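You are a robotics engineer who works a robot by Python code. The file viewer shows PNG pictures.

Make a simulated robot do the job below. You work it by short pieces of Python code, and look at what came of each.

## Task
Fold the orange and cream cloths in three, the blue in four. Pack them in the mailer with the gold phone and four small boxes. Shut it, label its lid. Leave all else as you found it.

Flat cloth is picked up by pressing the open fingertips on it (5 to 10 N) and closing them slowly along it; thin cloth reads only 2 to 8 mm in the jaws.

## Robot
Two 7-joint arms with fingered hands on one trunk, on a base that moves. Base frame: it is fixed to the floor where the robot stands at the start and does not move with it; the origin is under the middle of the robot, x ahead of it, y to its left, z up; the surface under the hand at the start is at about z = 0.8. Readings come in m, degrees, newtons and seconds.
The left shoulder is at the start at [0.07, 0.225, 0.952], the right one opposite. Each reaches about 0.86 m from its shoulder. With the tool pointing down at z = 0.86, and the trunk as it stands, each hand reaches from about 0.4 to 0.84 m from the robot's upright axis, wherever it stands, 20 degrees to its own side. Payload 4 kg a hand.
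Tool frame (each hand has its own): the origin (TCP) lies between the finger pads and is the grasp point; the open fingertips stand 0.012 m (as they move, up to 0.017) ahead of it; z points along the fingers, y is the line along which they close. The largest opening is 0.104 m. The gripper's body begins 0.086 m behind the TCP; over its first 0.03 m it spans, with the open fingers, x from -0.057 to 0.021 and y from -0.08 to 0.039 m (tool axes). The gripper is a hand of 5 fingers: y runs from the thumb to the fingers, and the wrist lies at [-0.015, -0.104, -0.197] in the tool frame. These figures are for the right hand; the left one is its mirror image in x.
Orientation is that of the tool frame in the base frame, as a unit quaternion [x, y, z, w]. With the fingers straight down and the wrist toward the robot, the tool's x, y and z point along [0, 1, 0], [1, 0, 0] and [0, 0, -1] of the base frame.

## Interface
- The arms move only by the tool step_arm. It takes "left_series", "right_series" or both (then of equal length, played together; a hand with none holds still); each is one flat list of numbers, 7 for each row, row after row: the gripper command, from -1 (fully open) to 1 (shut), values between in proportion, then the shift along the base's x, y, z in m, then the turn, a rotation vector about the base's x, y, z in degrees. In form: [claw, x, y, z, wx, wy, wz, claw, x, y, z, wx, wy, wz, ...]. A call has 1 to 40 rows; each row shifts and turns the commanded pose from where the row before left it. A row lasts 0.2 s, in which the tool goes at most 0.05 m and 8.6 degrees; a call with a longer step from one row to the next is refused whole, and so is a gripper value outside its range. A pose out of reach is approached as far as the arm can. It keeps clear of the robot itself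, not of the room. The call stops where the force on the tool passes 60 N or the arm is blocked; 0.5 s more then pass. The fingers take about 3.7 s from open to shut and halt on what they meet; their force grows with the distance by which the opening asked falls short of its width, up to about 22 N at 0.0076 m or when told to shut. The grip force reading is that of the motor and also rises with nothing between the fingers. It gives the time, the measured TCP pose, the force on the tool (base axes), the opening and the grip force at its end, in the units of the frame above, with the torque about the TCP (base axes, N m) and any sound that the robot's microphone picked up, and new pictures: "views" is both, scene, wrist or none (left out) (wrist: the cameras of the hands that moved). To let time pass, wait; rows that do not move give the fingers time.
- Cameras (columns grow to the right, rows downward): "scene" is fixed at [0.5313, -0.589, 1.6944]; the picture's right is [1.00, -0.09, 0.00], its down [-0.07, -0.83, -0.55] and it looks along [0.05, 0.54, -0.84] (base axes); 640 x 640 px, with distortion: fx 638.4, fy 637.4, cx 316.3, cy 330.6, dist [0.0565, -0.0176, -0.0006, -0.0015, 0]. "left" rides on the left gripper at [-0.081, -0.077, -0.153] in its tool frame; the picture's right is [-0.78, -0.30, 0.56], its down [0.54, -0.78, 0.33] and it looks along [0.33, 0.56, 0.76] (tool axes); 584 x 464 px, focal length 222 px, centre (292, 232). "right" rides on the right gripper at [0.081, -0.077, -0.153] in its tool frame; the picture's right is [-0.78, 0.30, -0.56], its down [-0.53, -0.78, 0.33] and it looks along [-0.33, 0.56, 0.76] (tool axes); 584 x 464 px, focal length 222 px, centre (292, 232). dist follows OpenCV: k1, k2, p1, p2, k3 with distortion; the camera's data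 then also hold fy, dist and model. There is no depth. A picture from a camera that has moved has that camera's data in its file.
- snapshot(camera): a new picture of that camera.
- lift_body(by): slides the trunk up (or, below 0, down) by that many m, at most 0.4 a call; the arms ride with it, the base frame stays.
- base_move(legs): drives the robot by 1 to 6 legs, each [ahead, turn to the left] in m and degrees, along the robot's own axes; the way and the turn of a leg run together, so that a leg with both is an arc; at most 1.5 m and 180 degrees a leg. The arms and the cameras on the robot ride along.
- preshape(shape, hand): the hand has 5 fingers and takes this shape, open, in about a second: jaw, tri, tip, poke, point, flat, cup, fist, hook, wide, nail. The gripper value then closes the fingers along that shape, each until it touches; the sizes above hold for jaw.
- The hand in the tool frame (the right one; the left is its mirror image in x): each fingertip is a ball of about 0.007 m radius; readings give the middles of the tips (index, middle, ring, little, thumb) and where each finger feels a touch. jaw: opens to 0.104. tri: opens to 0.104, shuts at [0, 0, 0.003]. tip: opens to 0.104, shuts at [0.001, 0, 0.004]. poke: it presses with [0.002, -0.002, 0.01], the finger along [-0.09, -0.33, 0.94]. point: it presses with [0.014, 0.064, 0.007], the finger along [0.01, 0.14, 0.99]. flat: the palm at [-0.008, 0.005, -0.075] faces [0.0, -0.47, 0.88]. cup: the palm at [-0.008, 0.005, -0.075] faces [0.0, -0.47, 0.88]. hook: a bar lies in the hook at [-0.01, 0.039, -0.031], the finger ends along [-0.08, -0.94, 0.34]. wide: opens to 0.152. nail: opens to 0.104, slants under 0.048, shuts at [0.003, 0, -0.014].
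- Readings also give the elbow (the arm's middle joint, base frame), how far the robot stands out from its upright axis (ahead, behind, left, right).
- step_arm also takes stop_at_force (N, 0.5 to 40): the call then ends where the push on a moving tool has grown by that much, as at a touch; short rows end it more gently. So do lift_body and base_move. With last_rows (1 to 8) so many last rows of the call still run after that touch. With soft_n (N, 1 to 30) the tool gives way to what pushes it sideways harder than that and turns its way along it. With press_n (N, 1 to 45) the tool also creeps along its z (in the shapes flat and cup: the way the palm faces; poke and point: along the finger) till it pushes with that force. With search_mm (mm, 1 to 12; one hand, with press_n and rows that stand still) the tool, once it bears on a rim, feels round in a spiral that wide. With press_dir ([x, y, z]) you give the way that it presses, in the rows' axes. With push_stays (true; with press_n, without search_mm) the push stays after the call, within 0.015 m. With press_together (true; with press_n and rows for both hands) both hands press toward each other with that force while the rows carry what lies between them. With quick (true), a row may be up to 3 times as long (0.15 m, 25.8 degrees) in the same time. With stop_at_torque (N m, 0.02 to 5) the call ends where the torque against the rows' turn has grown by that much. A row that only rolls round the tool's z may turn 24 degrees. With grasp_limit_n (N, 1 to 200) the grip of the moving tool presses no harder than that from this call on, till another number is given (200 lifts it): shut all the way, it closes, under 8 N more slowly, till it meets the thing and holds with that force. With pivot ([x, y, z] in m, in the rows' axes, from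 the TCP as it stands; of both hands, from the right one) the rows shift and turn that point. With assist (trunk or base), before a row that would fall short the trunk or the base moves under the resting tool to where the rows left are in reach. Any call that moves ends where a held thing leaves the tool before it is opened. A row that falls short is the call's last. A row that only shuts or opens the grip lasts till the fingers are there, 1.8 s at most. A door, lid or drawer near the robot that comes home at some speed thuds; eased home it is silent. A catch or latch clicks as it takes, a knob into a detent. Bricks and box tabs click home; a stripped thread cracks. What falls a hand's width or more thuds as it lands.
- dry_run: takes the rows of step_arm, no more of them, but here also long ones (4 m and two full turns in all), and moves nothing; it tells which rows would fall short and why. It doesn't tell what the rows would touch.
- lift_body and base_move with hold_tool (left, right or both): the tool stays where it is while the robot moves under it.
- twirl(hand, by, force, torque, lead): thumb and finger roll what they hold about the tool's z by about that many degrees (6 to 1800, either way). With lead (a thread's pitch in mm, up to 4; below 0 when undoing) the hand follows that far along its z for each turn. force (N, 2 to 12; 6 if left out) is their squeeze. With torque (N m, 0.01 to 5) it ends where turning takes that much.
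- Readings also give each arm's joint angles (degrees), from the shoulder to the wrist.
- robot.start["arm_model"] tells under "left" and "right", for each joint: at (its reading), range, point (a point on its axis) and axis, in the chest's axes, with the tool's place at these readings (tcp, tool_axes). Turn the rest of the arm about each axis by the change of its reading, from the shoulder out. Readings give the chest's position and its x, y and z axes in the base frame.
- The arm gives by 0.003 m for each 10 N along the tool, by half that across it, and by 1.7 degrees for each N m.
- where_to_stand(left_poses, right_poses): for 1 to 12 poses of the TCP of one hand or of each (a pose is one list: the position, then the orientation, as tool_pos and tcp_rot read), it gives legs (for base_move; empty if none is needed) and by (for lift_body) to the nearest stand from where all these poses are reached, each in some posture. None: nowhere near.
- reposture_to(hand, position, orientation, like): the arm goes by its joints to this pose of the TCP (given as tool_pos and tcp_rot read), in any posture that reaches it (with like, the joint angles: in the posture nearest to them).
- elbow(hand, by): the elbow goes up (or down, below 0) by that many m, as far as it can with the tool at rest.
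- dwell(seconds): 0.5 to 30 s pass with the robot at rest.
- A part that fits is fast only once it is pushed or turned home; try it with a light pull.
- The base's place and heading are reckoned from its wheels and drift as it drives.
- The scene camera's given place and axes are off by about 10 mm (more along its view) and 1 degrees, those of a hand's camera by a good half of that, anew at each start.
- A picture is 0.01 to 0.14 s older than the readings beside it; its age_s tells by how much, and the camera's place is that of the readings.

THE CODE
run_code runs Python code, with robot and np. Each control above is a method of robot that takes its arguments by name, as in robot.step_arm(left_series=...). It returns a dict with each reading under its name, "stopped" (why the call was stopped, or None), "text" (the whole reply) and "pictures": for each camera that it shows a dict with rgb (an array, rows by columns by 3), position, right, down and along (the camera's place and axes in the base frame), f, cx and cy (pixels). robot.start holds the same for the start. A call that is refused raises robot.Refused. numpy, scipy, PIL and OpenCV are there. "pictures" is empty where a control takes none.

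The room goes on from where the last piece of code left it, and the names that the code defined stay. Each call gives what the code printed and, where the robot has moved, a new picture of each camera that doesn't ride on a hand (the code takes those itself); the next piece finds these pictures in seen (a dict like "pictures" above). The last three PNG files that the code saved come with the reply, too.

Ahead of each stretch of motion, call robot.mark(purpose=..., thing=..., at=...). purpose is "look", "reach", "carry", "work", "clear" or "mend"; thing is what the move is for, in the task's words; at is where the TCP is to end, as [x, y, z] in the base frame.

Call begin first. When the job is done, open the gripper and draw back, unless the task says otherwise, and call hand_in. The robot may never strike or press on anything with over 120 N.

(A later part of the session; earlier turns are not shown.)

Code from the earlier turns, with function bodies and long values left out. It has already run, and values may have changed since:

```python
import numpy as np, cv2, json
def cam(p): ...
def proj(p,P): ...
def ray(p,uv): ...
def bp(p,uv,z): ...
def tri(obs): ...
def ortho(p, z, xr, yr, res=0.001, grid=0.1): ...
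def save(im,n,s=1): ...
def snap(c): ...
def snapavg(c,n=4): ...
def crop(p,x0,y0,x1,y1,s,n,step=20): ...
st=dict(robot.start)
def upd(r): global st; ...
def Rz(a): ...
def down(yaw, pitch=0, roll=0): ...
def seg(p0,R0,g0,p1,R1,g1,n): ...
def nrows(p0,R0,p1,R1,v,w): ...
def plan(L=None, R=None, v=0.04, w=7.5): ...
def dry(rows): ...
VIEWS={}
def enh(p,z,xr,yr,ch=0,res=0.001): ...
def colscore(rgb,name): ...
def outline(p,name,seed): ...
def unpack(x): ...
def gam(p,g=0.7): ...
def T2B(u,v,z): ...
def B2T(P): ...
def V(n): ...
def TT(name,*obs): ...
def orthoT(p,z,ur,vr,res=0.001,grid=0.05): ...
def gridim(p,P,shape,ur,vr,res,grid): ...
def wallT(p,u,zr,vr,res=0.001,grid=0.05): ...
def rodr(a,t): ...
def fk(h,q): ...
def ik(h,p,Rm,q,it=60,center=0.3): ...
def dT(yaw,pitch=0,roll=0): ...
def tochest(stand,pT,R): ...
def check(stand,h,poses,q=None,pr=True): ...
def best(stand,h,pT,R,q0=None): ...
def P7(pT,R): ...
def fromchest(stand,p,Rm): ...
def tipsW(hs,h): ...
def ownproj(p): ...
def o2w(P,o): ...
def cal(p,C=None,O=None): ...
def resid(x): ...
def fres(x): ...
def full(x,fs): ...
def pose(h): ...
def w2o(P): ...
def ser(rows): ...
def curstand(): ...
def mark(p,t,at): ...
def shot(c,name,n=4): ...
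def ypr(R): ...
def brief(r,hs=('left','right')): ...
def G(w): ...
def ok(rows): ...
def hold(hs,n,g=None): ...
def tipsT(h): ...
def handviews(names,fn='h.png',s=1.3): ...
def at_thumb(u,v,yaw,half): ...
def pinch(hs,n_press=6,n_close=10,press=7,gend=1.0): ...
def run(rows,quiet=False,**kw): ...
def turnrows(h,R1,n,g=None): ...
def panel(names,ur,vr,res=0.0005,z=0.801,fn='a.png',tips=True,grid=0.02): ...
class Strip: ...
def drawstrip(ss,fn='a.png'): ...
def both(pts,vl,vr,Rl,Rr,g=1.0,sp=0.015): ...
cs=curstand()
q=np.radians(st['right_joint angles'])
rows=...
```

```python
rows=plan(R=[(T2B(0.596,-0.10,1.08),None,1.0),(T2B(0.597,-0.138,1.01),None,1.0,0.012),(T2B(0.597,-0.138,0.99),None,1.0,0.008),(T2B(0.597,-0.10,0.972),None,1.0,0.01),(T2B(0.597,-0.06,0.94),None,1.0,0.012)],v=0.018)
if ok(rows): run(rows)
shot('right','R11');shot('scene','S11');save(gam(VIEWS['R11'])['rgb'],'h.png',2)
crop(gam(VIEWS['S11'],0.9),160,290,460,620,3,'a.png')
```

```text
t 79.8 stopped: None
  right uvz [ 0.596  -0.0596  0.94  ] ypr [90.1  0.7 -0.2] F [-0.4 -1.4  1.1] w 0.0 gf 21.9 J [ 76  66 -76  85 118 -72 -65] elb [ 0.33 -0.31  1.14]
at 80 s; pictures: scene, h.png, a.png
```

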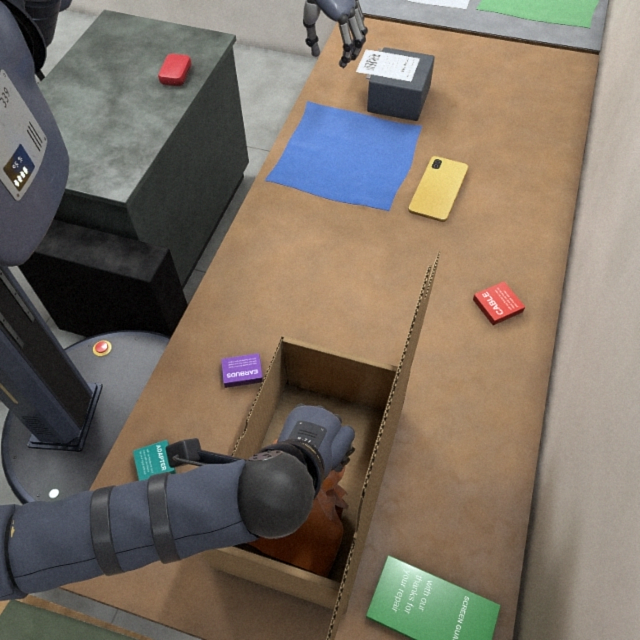

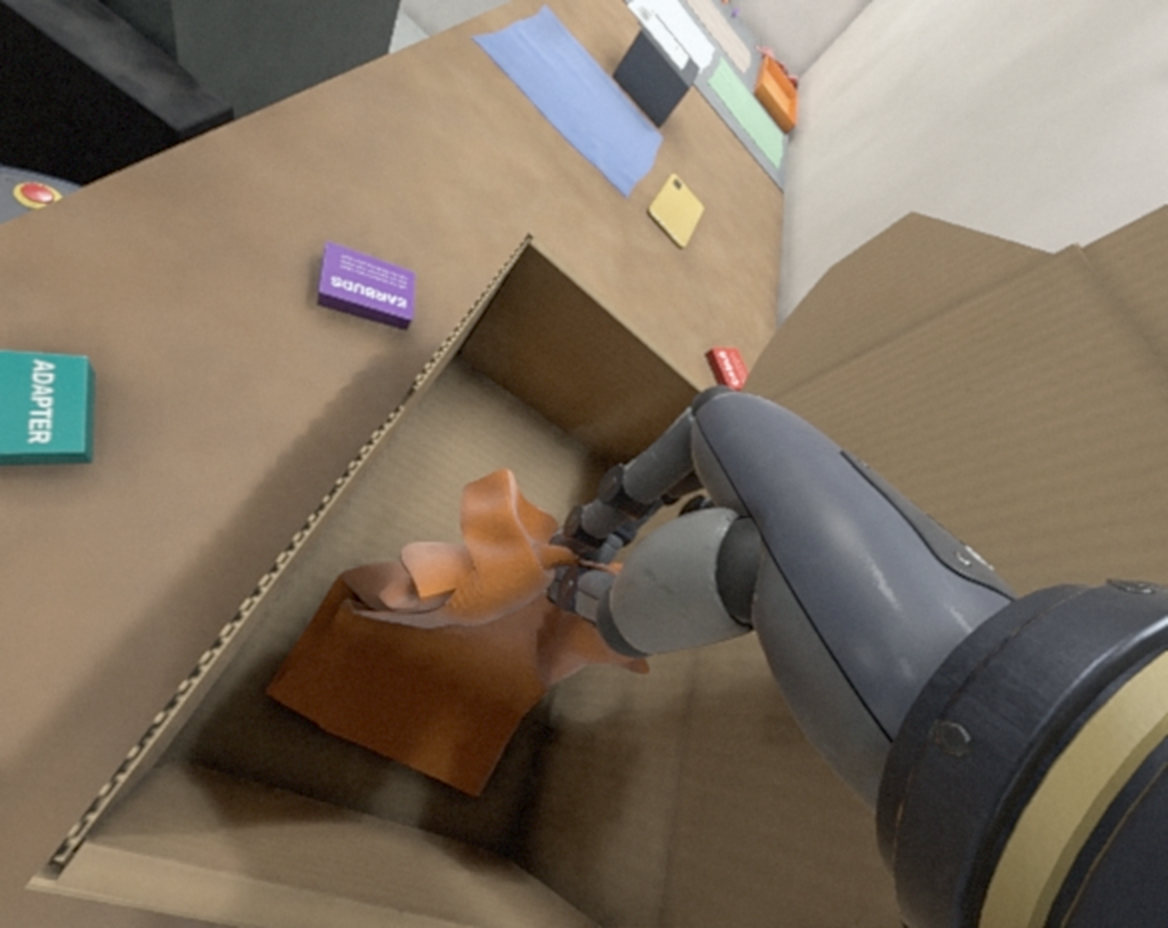

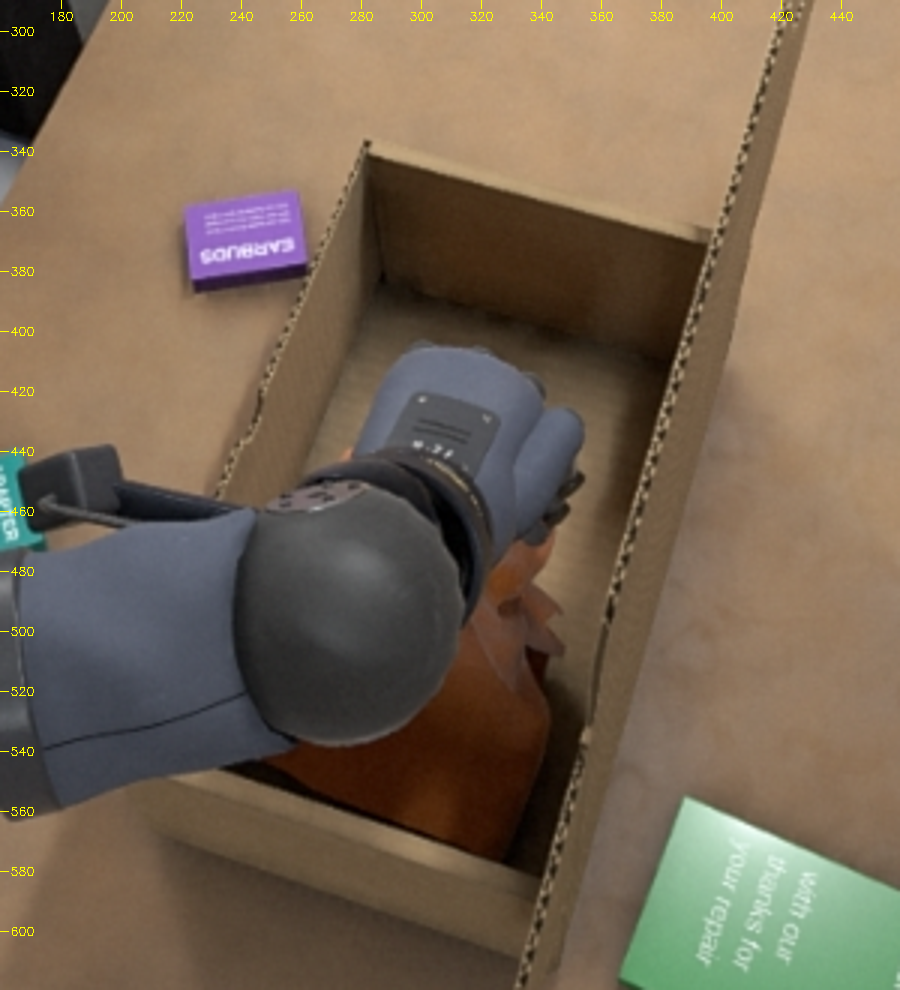

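```python
print(B2T(bp(V('R11'),[(134,346),(239,397),(180,372)],0.812)))
save(np.hstack([orthoT(gam(V(n),0.6),0.808,(0.48,0.72),(-0.2,0.13),0.0005,0.02) for n in('S11','R11')]),'a.png')
```

```text
[[ 0.5285 -0.1438  0.812 ]
 [ 0.652  -0.1546  0.812 ]
 [ 0.5797 -0.1509  0.812 ]]
at 80 s; pictures: a.png
```

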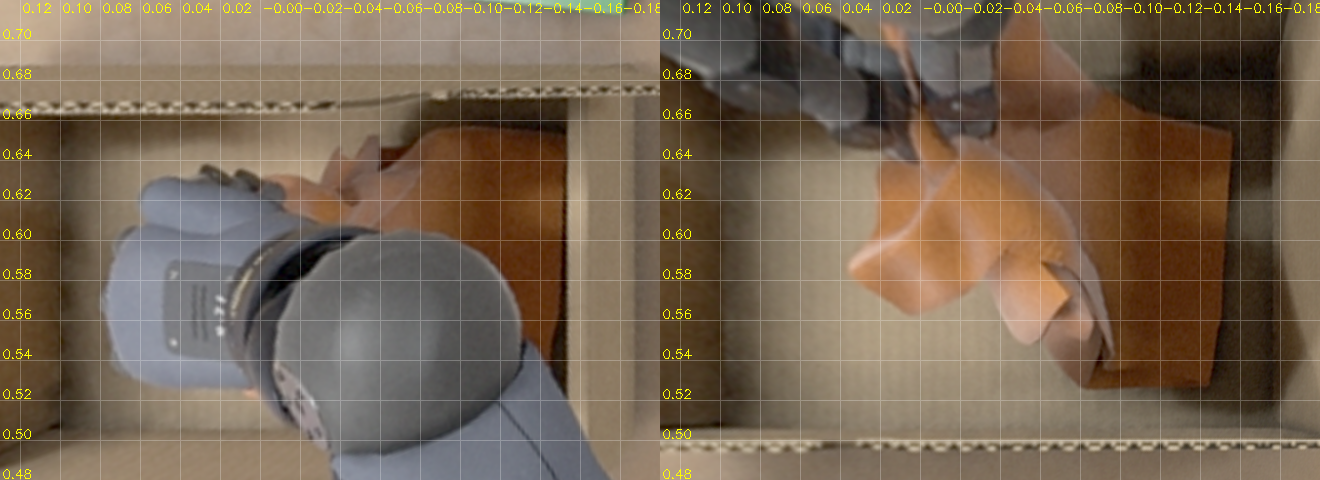

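```python
rows=plan(R=[(T2B(0.597,-0.025,0.89),None,1.0),(T2B(0.597,0.008,0.85),None,1.0),(T2B(0.597,0.025,0.826),dT(90,1.2),1.0,0.008)],v=0.012)
if ok(rows): run(rows)
run(hold(['right'],5),press_n=5)
shot('right','R11');save(gam(VIEWS['R11'])['rgb'],'h.png',2)
```

```text
t 83.5 stopped: None
  right uvz [0.5977 0.0252 0.8256] ypr [90.   1.2  0. ] F [-0.  -1.4  1.9] w 0.0 gf 21.9 J [ 66  54 -81  81 113 -56 -64] elb [ 0.37 -0.26  1.09]
t 85.0 stopped: None
  right uvz [0.597  0.0256 0.8229] ypr [90.1  1.2 -0.1] F [ 0.8 -0.5  2.9] w 0.0 gf 21.8 J [ 66  54 -81  81 113 -56 -65] elb [ 0.37 -0.26  1.09]
  | left_mean force: [-0.03, -0.4, -0.4]
  | right_mean force: [-0.47, -0.83, 2.46]
at 85 s; pictures: scene, h.png
```

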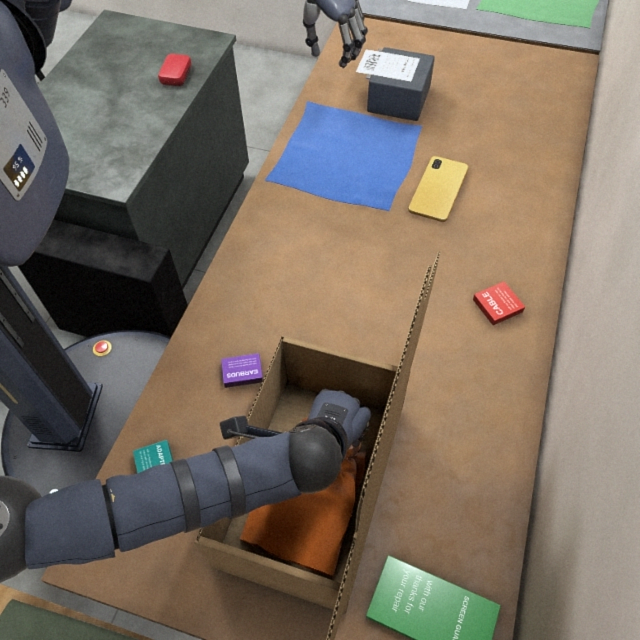

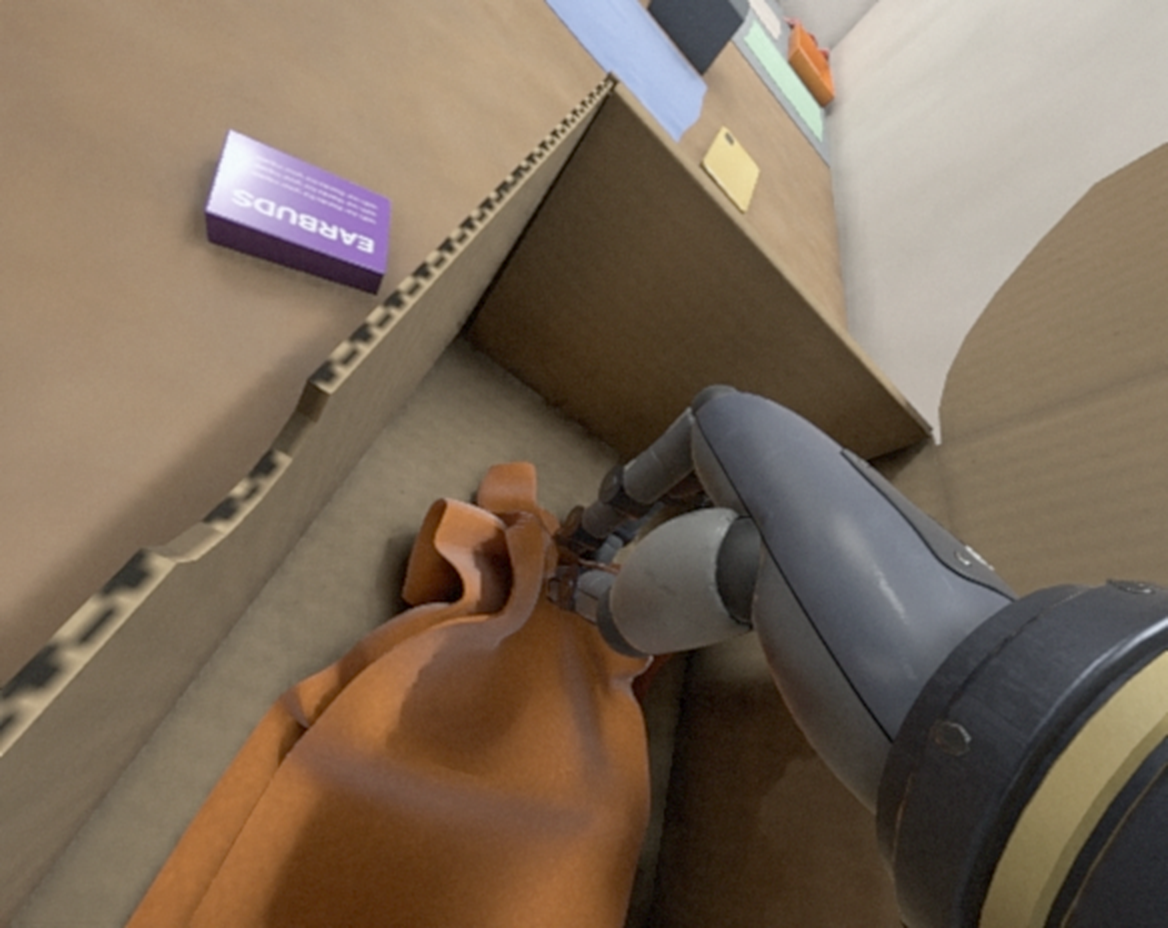

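```python
mark('clear','orange cloth',T2B(0.597,0.03,0.95))
run(plan(R=[(T2B(0.597,0.034,0.821),None,1.0,0.005)]),quiet=True)
run(hold(['right'],5),press_n=7)
rows={'right':[[G(0.044),*T2B(0,0.002,0),0,0,0] for i in range(8)]}
run(rows,press_n=6)
p,R=pose('right');t=B2T(p)
run(plan(R=[(T2B(t[0],t[1]-0.002,0.85),None,None,0.015),(T2B(0.59,0.04,0.97),None,None)]))
shot('right','R12');shot('scene','S12');save(gam(VIEWS['R12'])['rgb'],'h.png',2)
crop(gam(VIEWS['S12'],0.8),160,290,460,620,3,'a.png')
```

```text
t 86.9 stopped: None
  right uvz [0.5976 0.0338 0.8191] ypr [90.   1.1 -0.2] F [-0.5 -3.5  6.1] w 0.0 gf 22.0 J [ 66  53 -81  81 112 -55 -64] elb [ 0.37 -0.26  1.09]
  | left_mean force: [0.0, -0.41, -0.42]
  | right_mean force: [-1.71, -2.95, 4.51]
t 89.0 stopped: None
  right uvz [0.5975 0.0482 0.8184] ypr [89.8  0.9 -0. ] F [-0.1 -4.7  5.1] w 0.0456 gf 0.1 J [ 66  52 -81  81 110 -55 -62] elb [ 0.38 -0.25  1.08]
  | right_touch: [-, [-0.0104, 0.0615, -0.0341], -, -, -]
t 91.1 stopped: None
  right uvz [0.5898 0.0409 0.9682] ypr [90.   1.4  0. ] F [-0.5  0.7 -0.6] w 0.044 gf 0.0 J [ 79  57 -76  90 112 -68 -50] elb [ 0.37 -0.27  1.14]
at 91 s; pictures: scene, h.png, a.png
```

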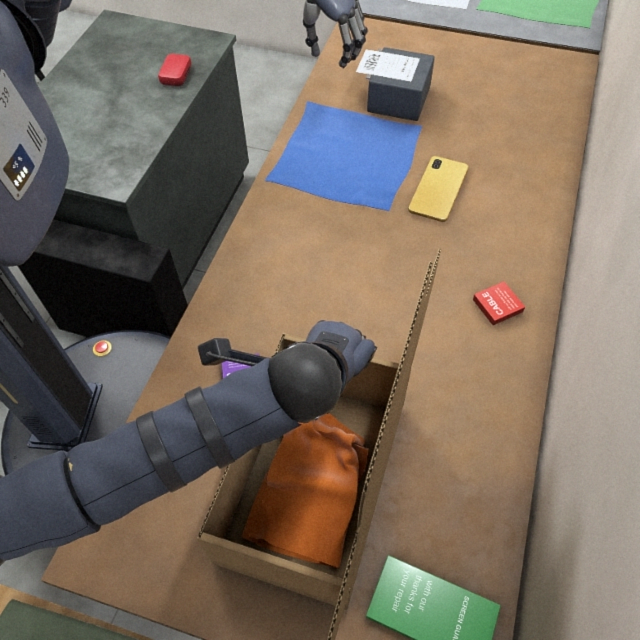

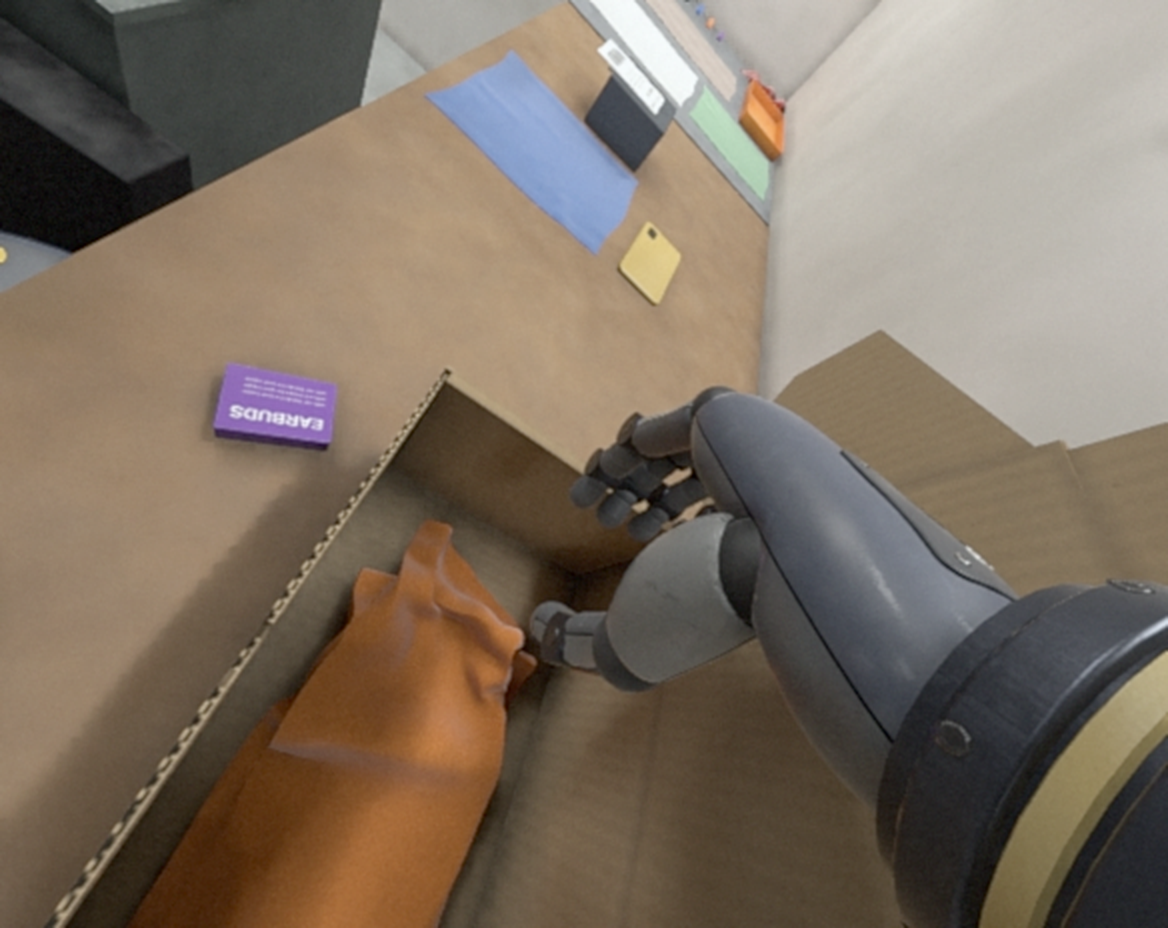

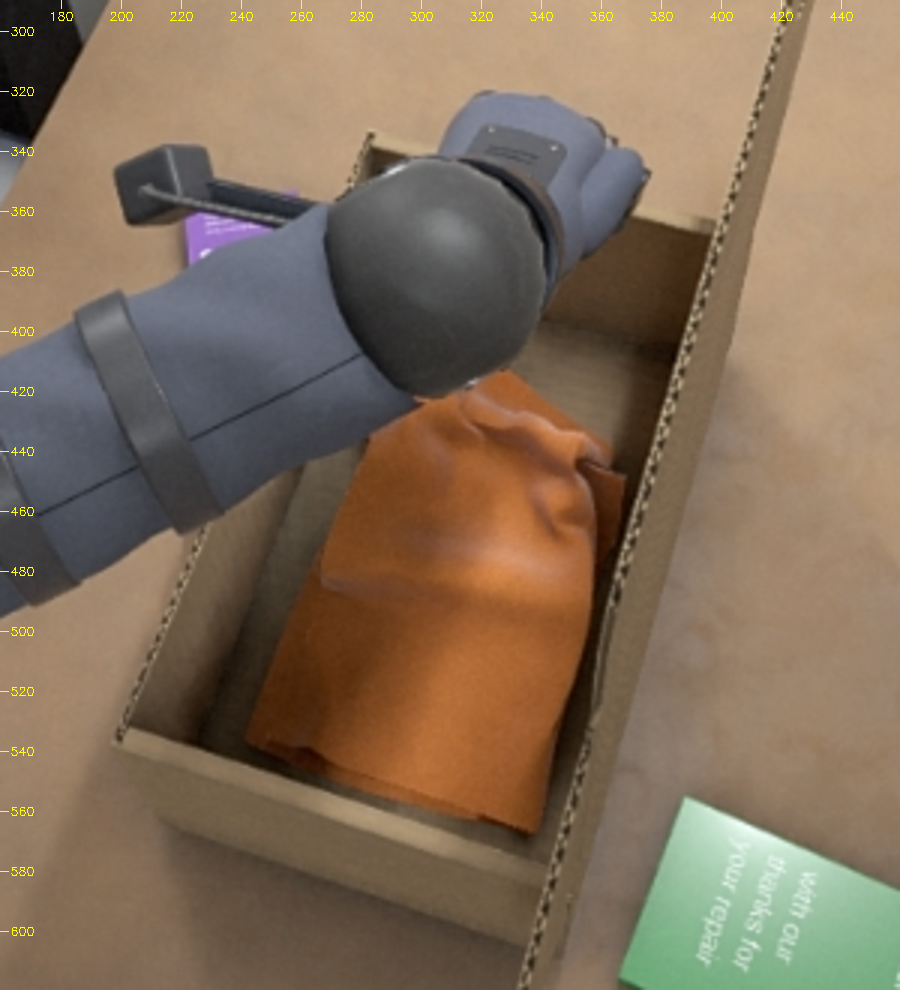

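```python
shot('right','R12',10);shot('scene','S12',10)
save(np.hstack([orthoT(gam(V(n),0.6),0.812,(0.48,0.72),(-0.2,0.14),0.00045,0.02) for n in('S12','R12')]),'a.png')
crop(gam(VIEWS['R12'],0.55),100,230,300,420,6,'b.png')
```

```text
at 91 s; pictures: a.png, b.png
```

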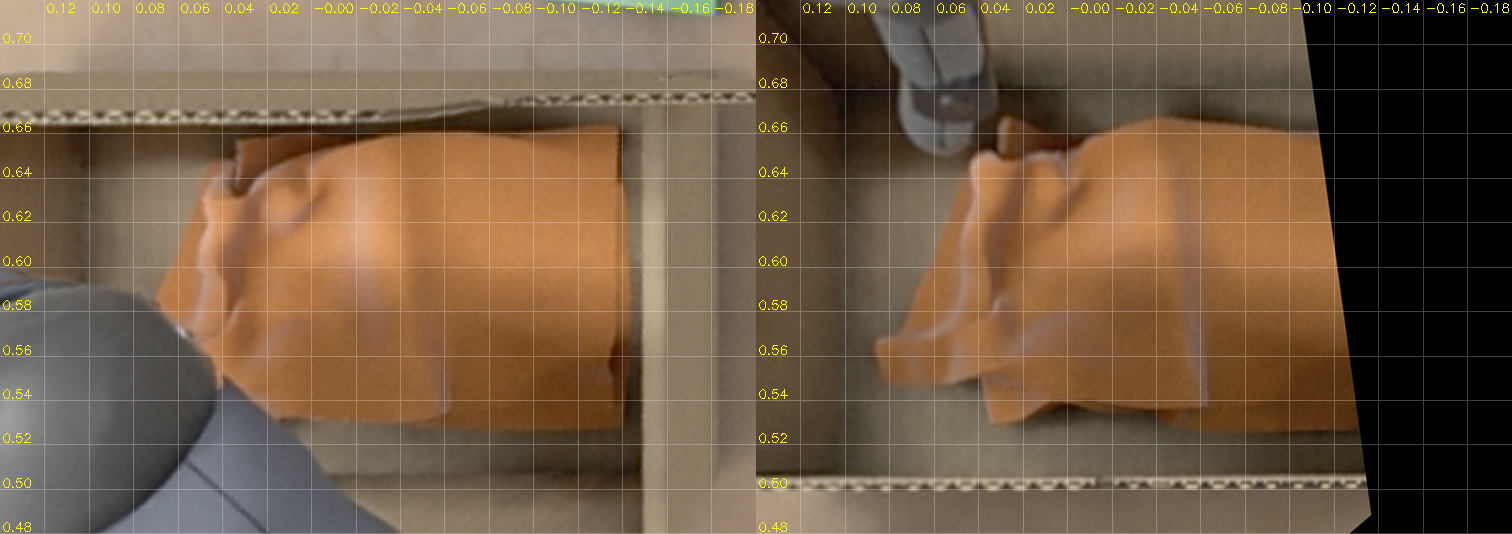

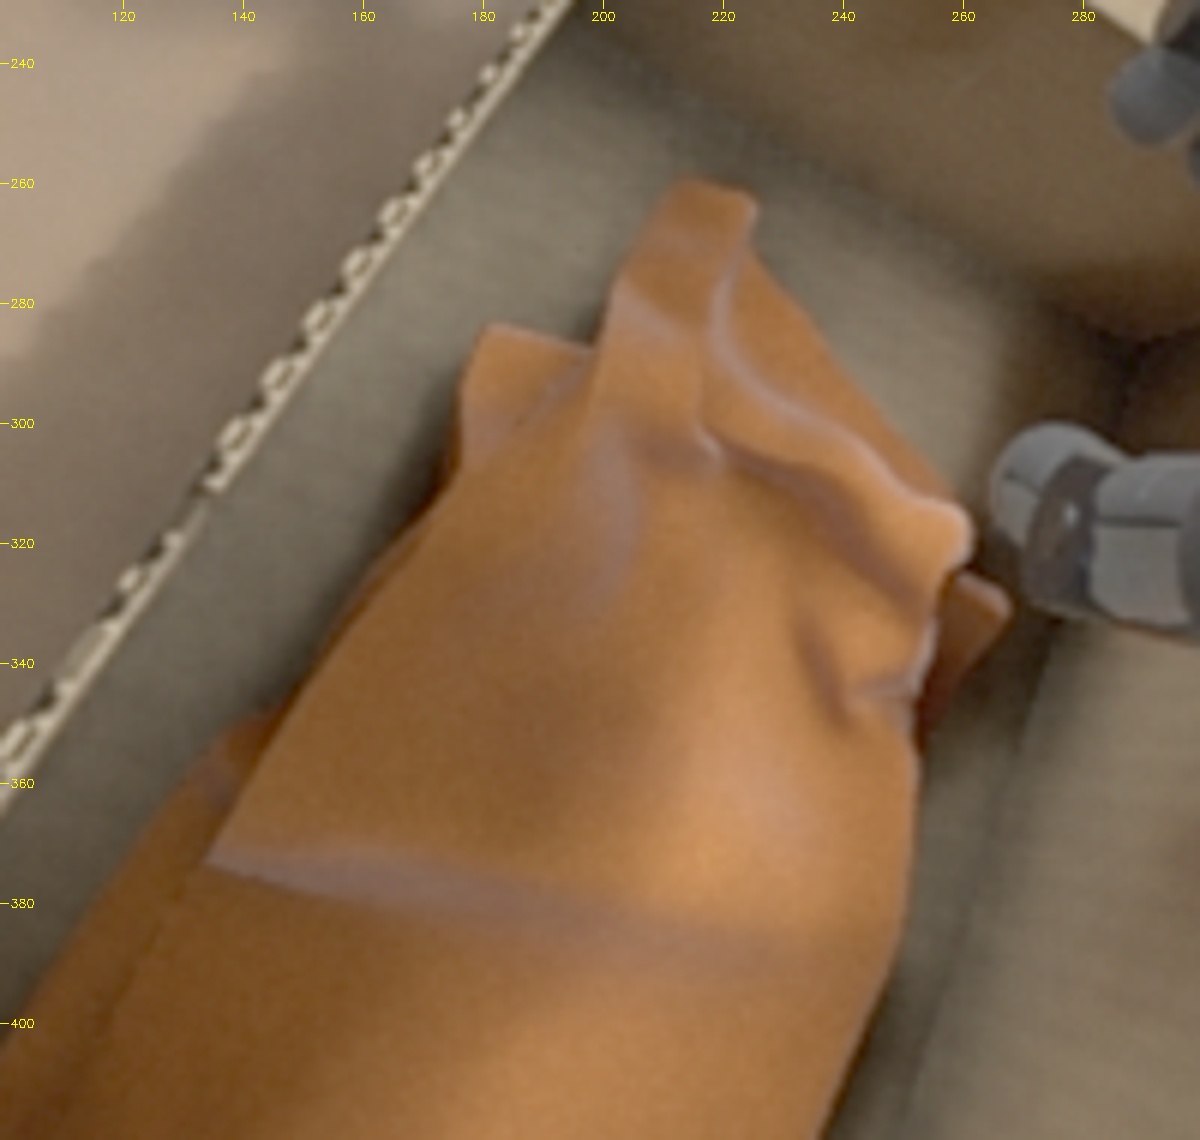

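```python
def spread(h,tcp_uv,yaw,w0,w1,shift,zstart,press=5,pitch=1.0,via=None,zup=None,n=6):
    wps=(via or [])+[(T2B(*tcp_uv,zstart+0.035),dT(yaw,pitch),G(w0)),(T2B(*tcp_uv,zstart),None,None,0.012)]
    rows=plan(**{'L' if h=='left' else 'R':wps},v=0.03)
    if not ok(rows): return
    run(rows,quiet=True)
    run(hold([h],6),press_n=press);print(tipsT(h)[:,2])
    rows={h:[[G(w1),*T2B(shift[0]/n,shift[1]/n,0),0,0,0] for i in range(n)]}
    r=run(rows,press_n=press);print(tipsT(h))
    return r
mark('work','orange cloth',T2B(0.592,-0.046,0.82))
spread('right',(0.592,-0.031),90,0.072,0.104,(0,-0.014),0.83)
shot('right','R12');save(gam(VIEWS['R12'])['rgb'],'h.png',2)
```

```text
t 94.6 stopped: None
  right uvz [ 0.5914 -0.0304  0.8245] ypr [90.   0.9 -0. ] F [ 1.4 -0.   1.8] w 0.071 gf 0.0 J [ 63  60 -77  81 115 -59 -71] elb [ 0.34 -0.29  1.09]
  | left_mean force: [0.09, -0.74, -0.25]
  | right_mean force: [0.72, -0.54, 1.9]
[0.8209 0.8208 0.8254 0.8382 0.8203]
t 96.1 stopped: None
  right uvz [ 0.5921 -0.0444  0.8192] ypr [90.   1.1 -0. ] F [-0.8  2.3  1. ] w 0.0974 gf 0.1 J [ 62  61 -77  80 116 -60 -73] elb [ 0.34 -0.29  1.09]
[[ 0.5856  0.0099  0.8158]
 [ 0.6036  0.0152  0.8163]
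 [ 0.6198  0.0143  0.8207]
 [ 0.6351  0.012   0.839 ]
 [ 0.5917 -0.1037  0.8168]]
at 99 s; pictures: scene, h.png
```

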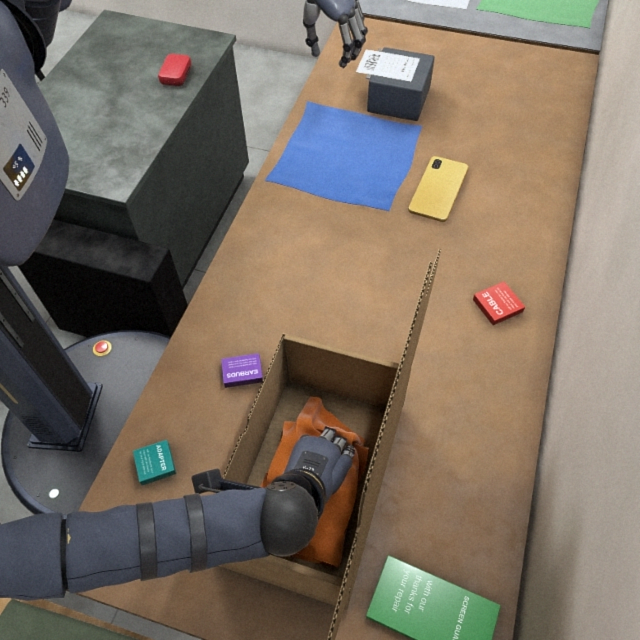

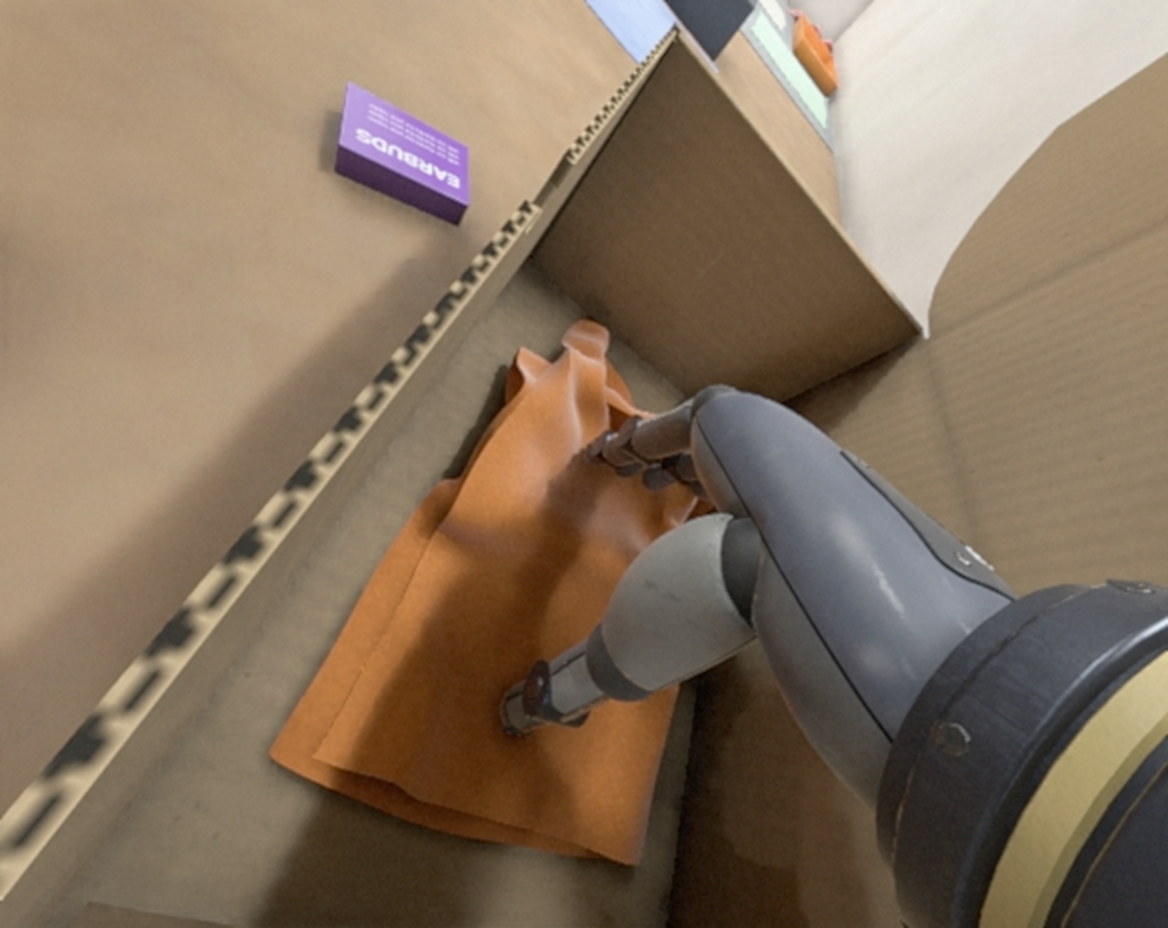

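```python
mark('work','orange cloth',T2B(0.592,-0.046,0.818))
rows=plan(R=[(T2B(0.592,-0.043,0.832),None,None,0.013),(T2B(0.592,-0.030,0.834),dT(90,1.5),G(0.072),0.003),(T2B(0.592,-0.030,0.8195),None,None,0.008)])
run(rows,quiet=True)
run(hold(['right'],4),press_n=9);print(tipsT('right')[:,2])
rows={'right':[[G(0.104),*T2B(0,-0.0028,0),0,0,0] for i in range(7)]}
run(rows,press_n=8);print(tipsT('right'))
shot('right','R12');save(gam(VIEWS['R12'])['rgb'],'h.png',2)
```

```text
t 102.8 stopped: None
  right uvz [ 0.592  -0.0294  0.8168] ypr [89.8  1.4  0. ] F [-2.6  0.2  7.9] w 0.0714 gf 0.1 J [ 61  60 -76  80 115 -59 -72] elb [ 0.34 -0.29  1.09]
  | left_mean force: [-1.02, -1.58, -0.48]
  | right_mean force: [-1.16, 1.43, 5.46]
[0.8141 0.8135 0.8183 0.8313 0.8134]
t 104.8 stopped: None
  right uvz [ 0.5917 -0.0473  0.8154] ypr [90.   1.2 -0.2] F [-0.8  4.7  9.8] w 0.0969 gf 0.1 J [ 60  61 -75  79 116 -60 -74] elb [ 0.34 -0.29  1.09]
[[ 0.5856  0.0098  0.8134]
 [ 0.6035  0.0118  0.8143]
 [ 0.6185  0.0109  0.8169]
 [ 0.6346  0.0088  0.8357]
 [ 0.5923 -0.1038  0.8108]]
at 106 s; pictures: scene, h.png
```

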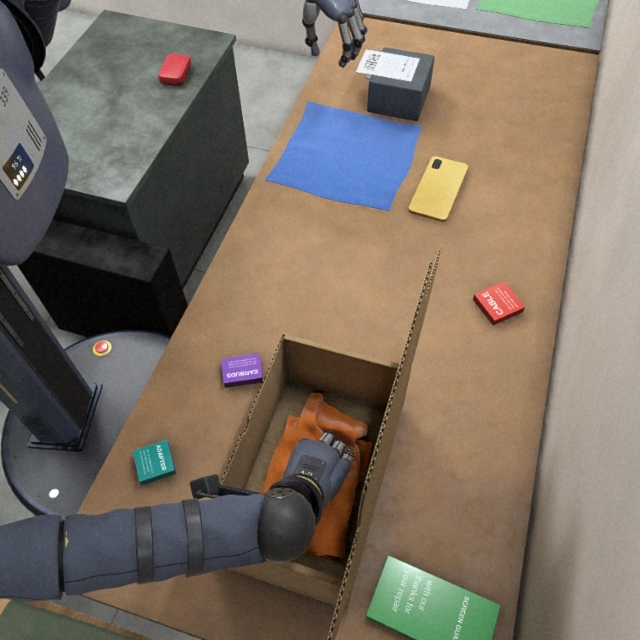

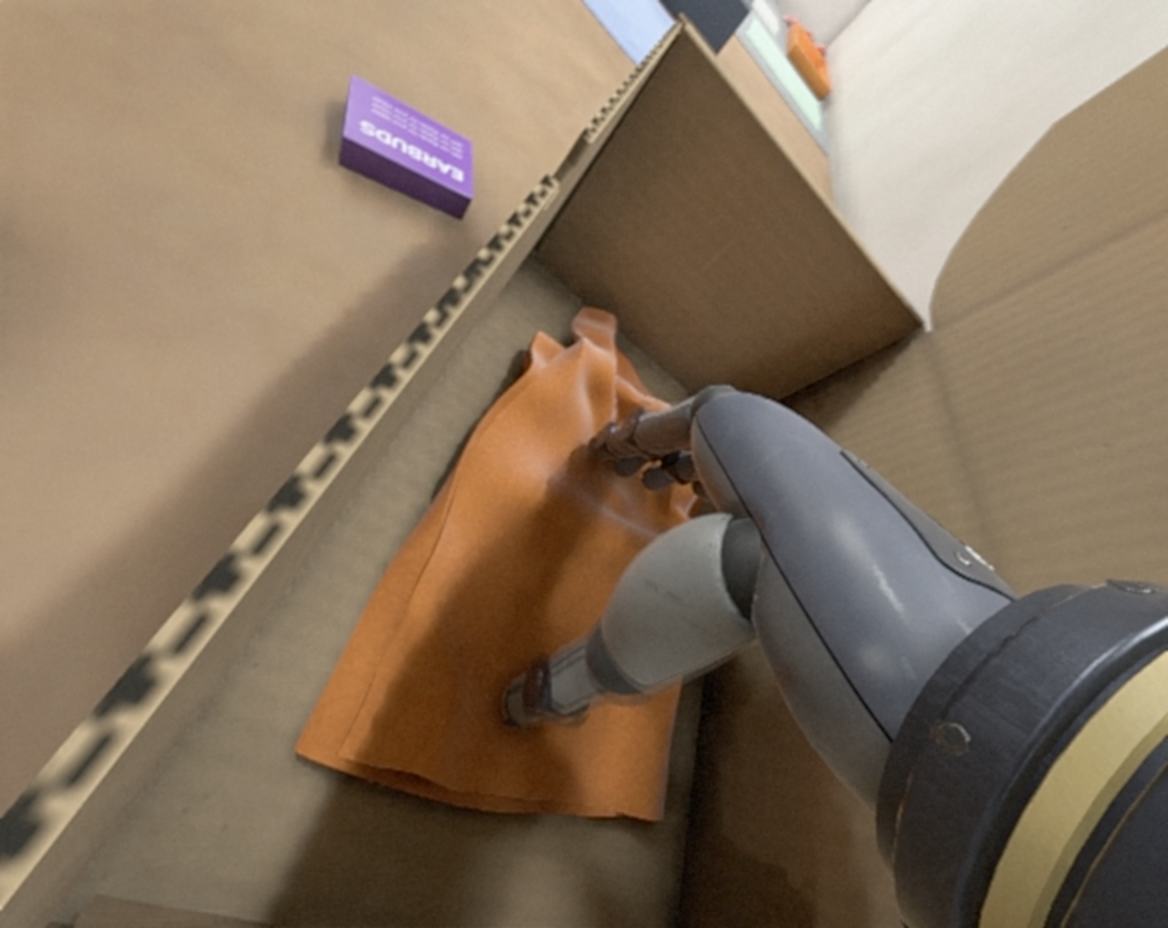

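```python
shot('right','R13',8);shot('scene','S13',8)
save(np.hstack([orthoT(gam(V(n),0.6),0.81,(0.48,0.72),(-0.2,0.14),0.00045,0.02) for n in('S13','R13')]),'a.png')
crop(gam(VIEWS['R13'],0.7),130,130,380,430,4,'b.png')
crop(gam(VIEWS['S13'],0.7),230,370,390,590,5,'c.png')
```

```text
at 106 s; pictures: a.png, b.png, c.png
```

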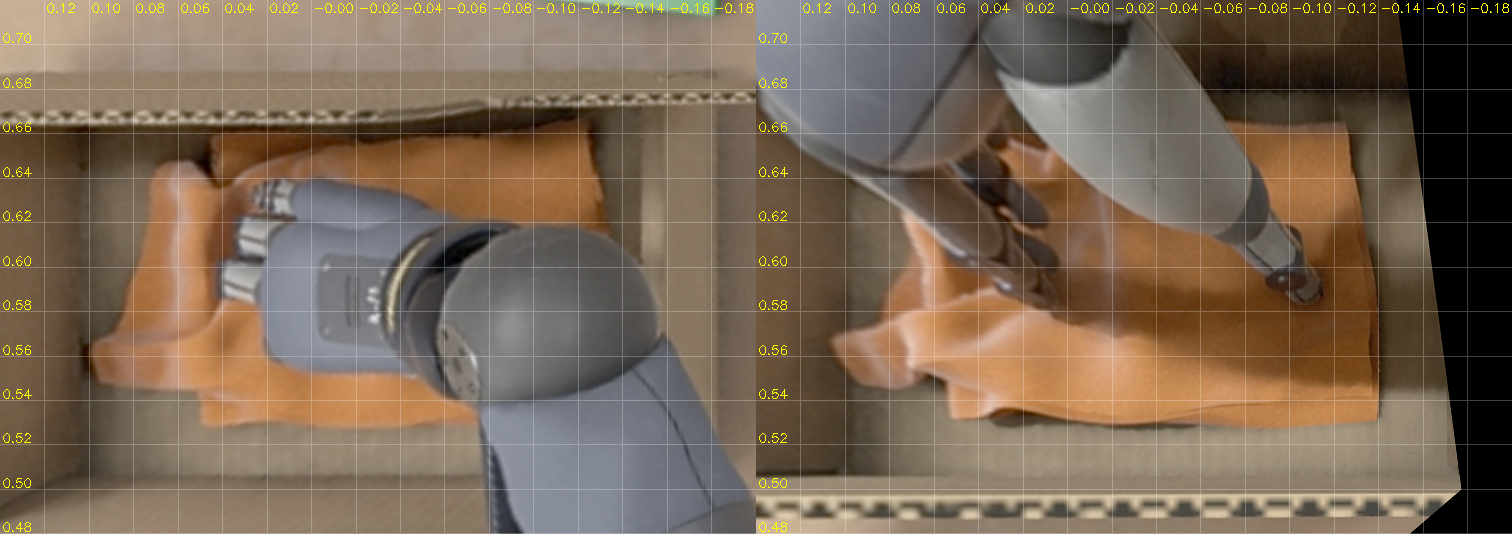

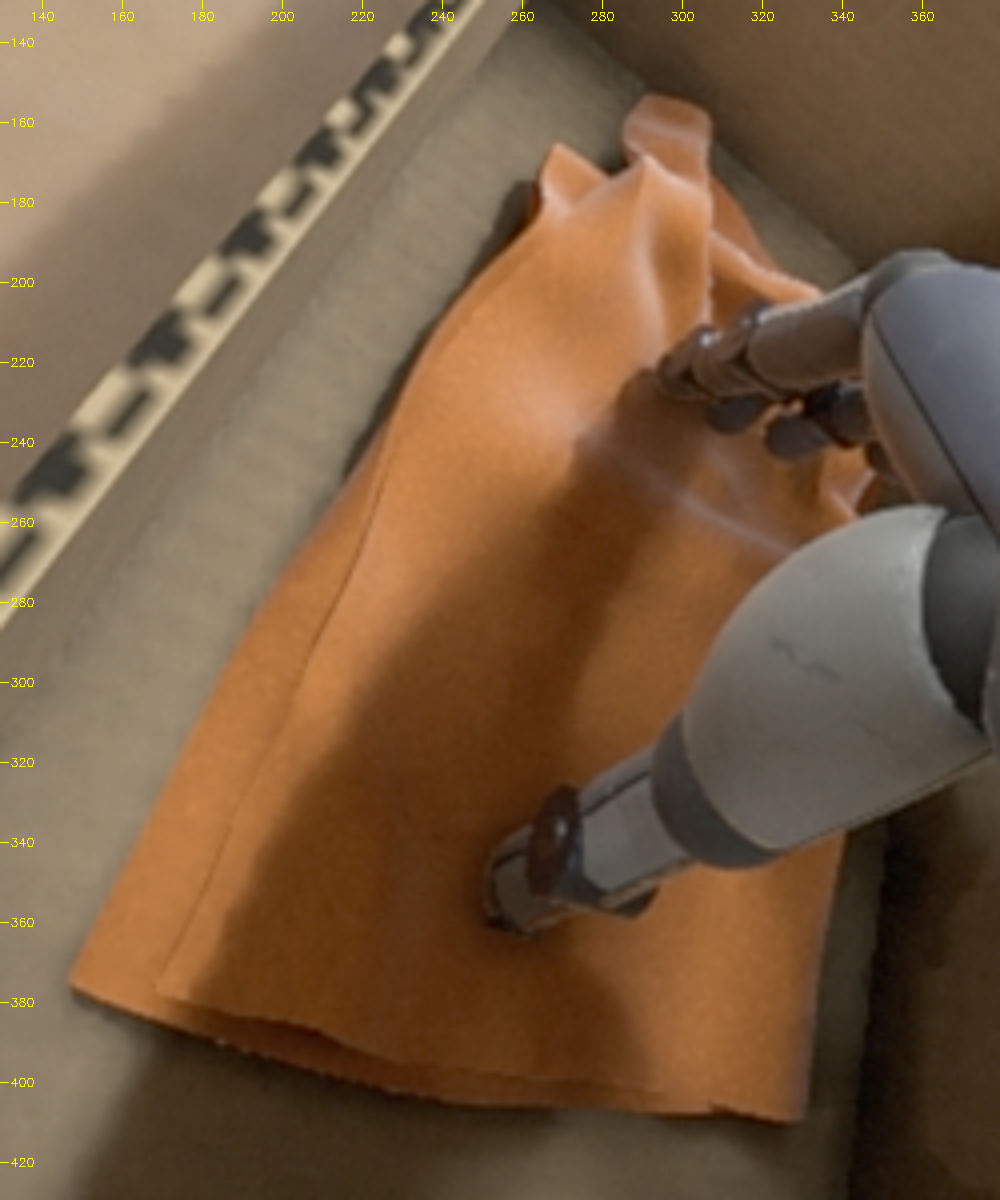

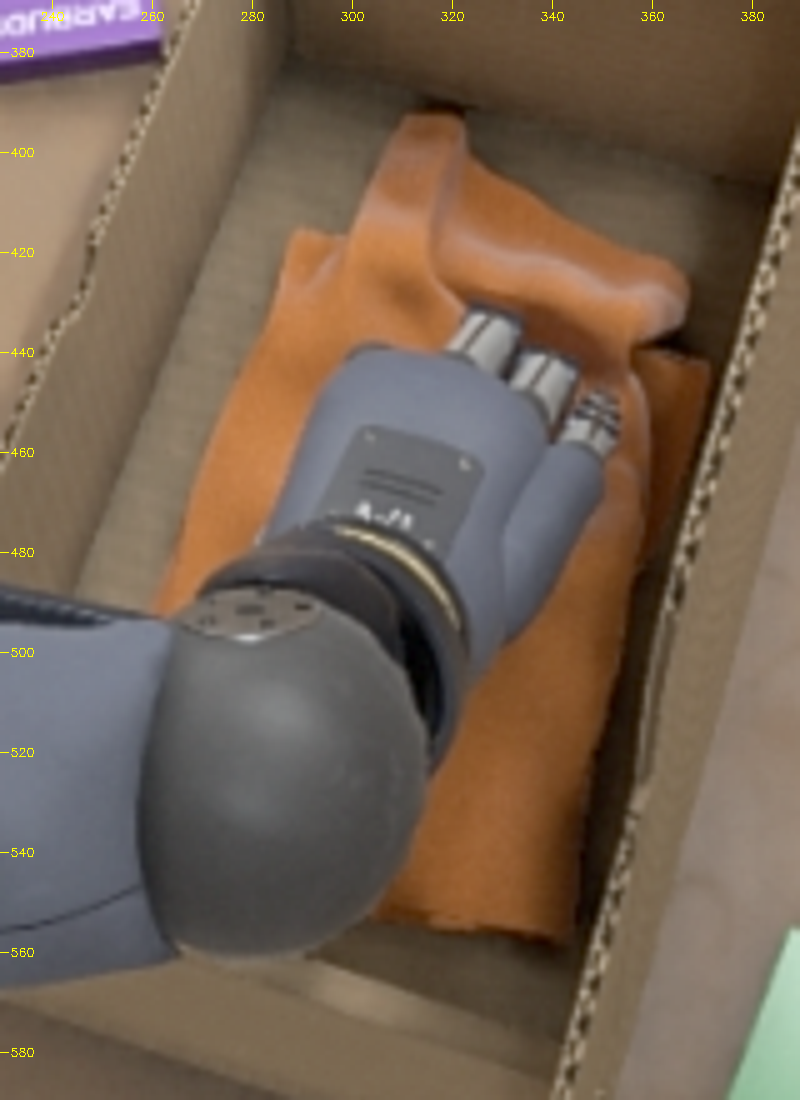

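```python
mark('mend','orange cloth',T2B(0.596,-0.005,0.82))
rows=plan(R=[(T2B(0.592,-0.046,0.85),None,None,0.017),(T2B(0.592,-0.035,0.905),dT(75),G(0.09)),(T2B(0.596,-0.005,0.905),dT(5,1.2),G(0.066)),(T2B(0.596,-0.005,0.86),None,None)],v=0.03)
if ok(rows): run(rows)
shot('right','R14',6);shot('scene','S14',6);save(gam(VIEWS['R14'])['rgb'],'h.png',2)
print(tipsT('right'))
```

```text
t 109.9 stopped: None
  right uvz [ 0.595  -0.0073  0.8533] ypr [5.6 1.2 0.4] F [-0.5  1.   1.3] w 0.0673 gf 0.0 J [ 62  63 -80 113  37 -64  69] elb [ 0.33 -0.3   1.1 ]
[[ 0.6344  0.0026  0.8506]
 [ 0.6361 -0.014   0.8505]
 [ 0.6385 -0.0302  0.854 ]
 [ 0.6403 -0.0463  0.8656]
 [ 0.5547 -0.0112  0.8496]]
at 110 s; pictures: scene, h.png
```

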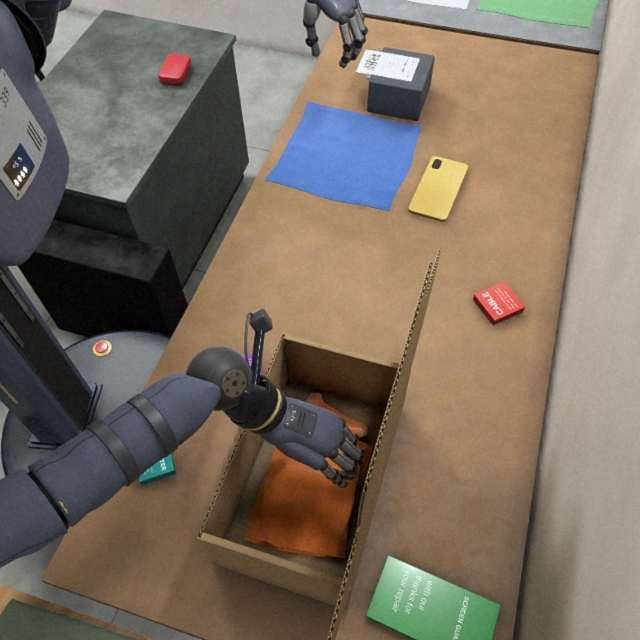

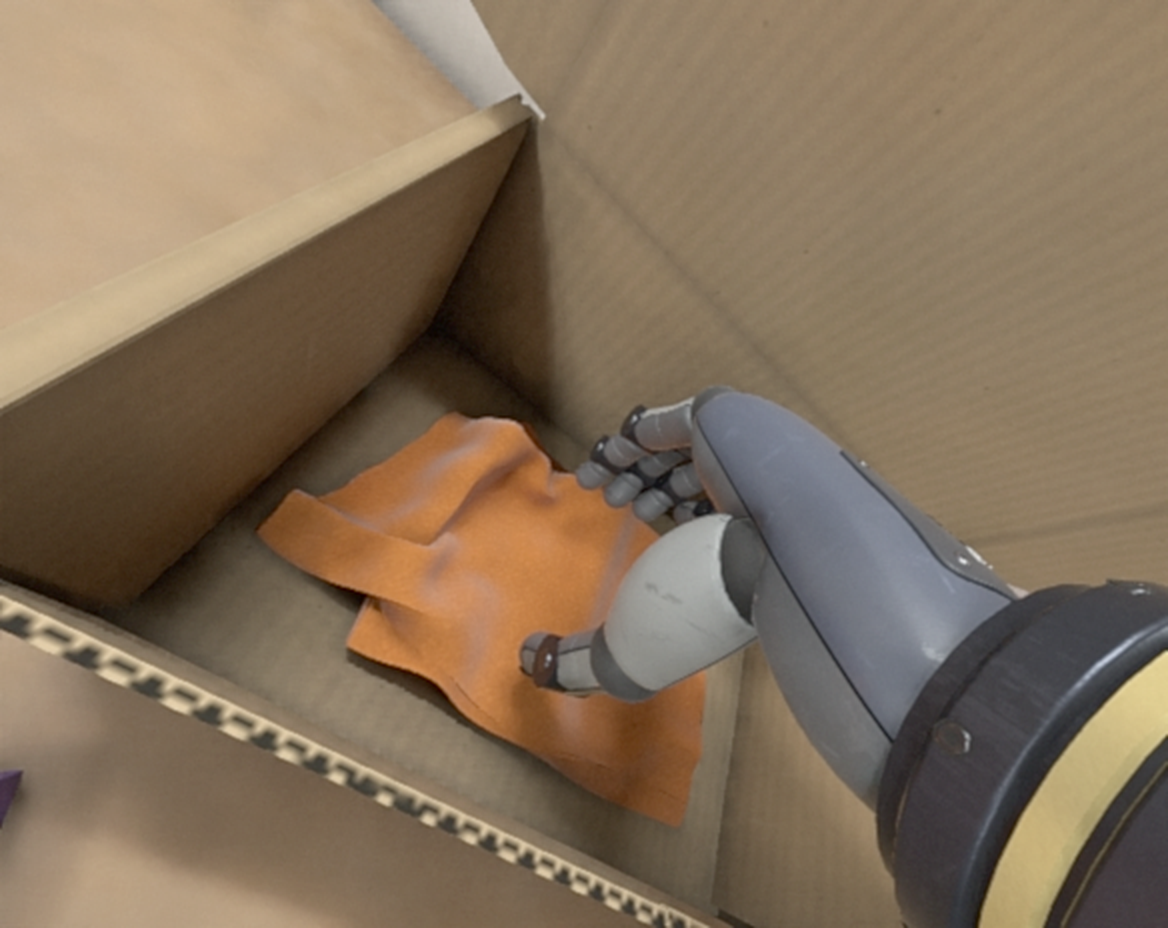

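```python
shot('right','R14',12)
crop(gam(VIEWS['R14'],0.8),110,190,370,430,5,'a.png')
save(np.hstack([orthoT(gam(V(n),0.7),0.812,(0.48,0.72),(-0.2,0.14),0.00045,0.02) for n in('S14','R14')]),'b.png')
```

```text
at 110 s; pictures: a.png, b.png
```

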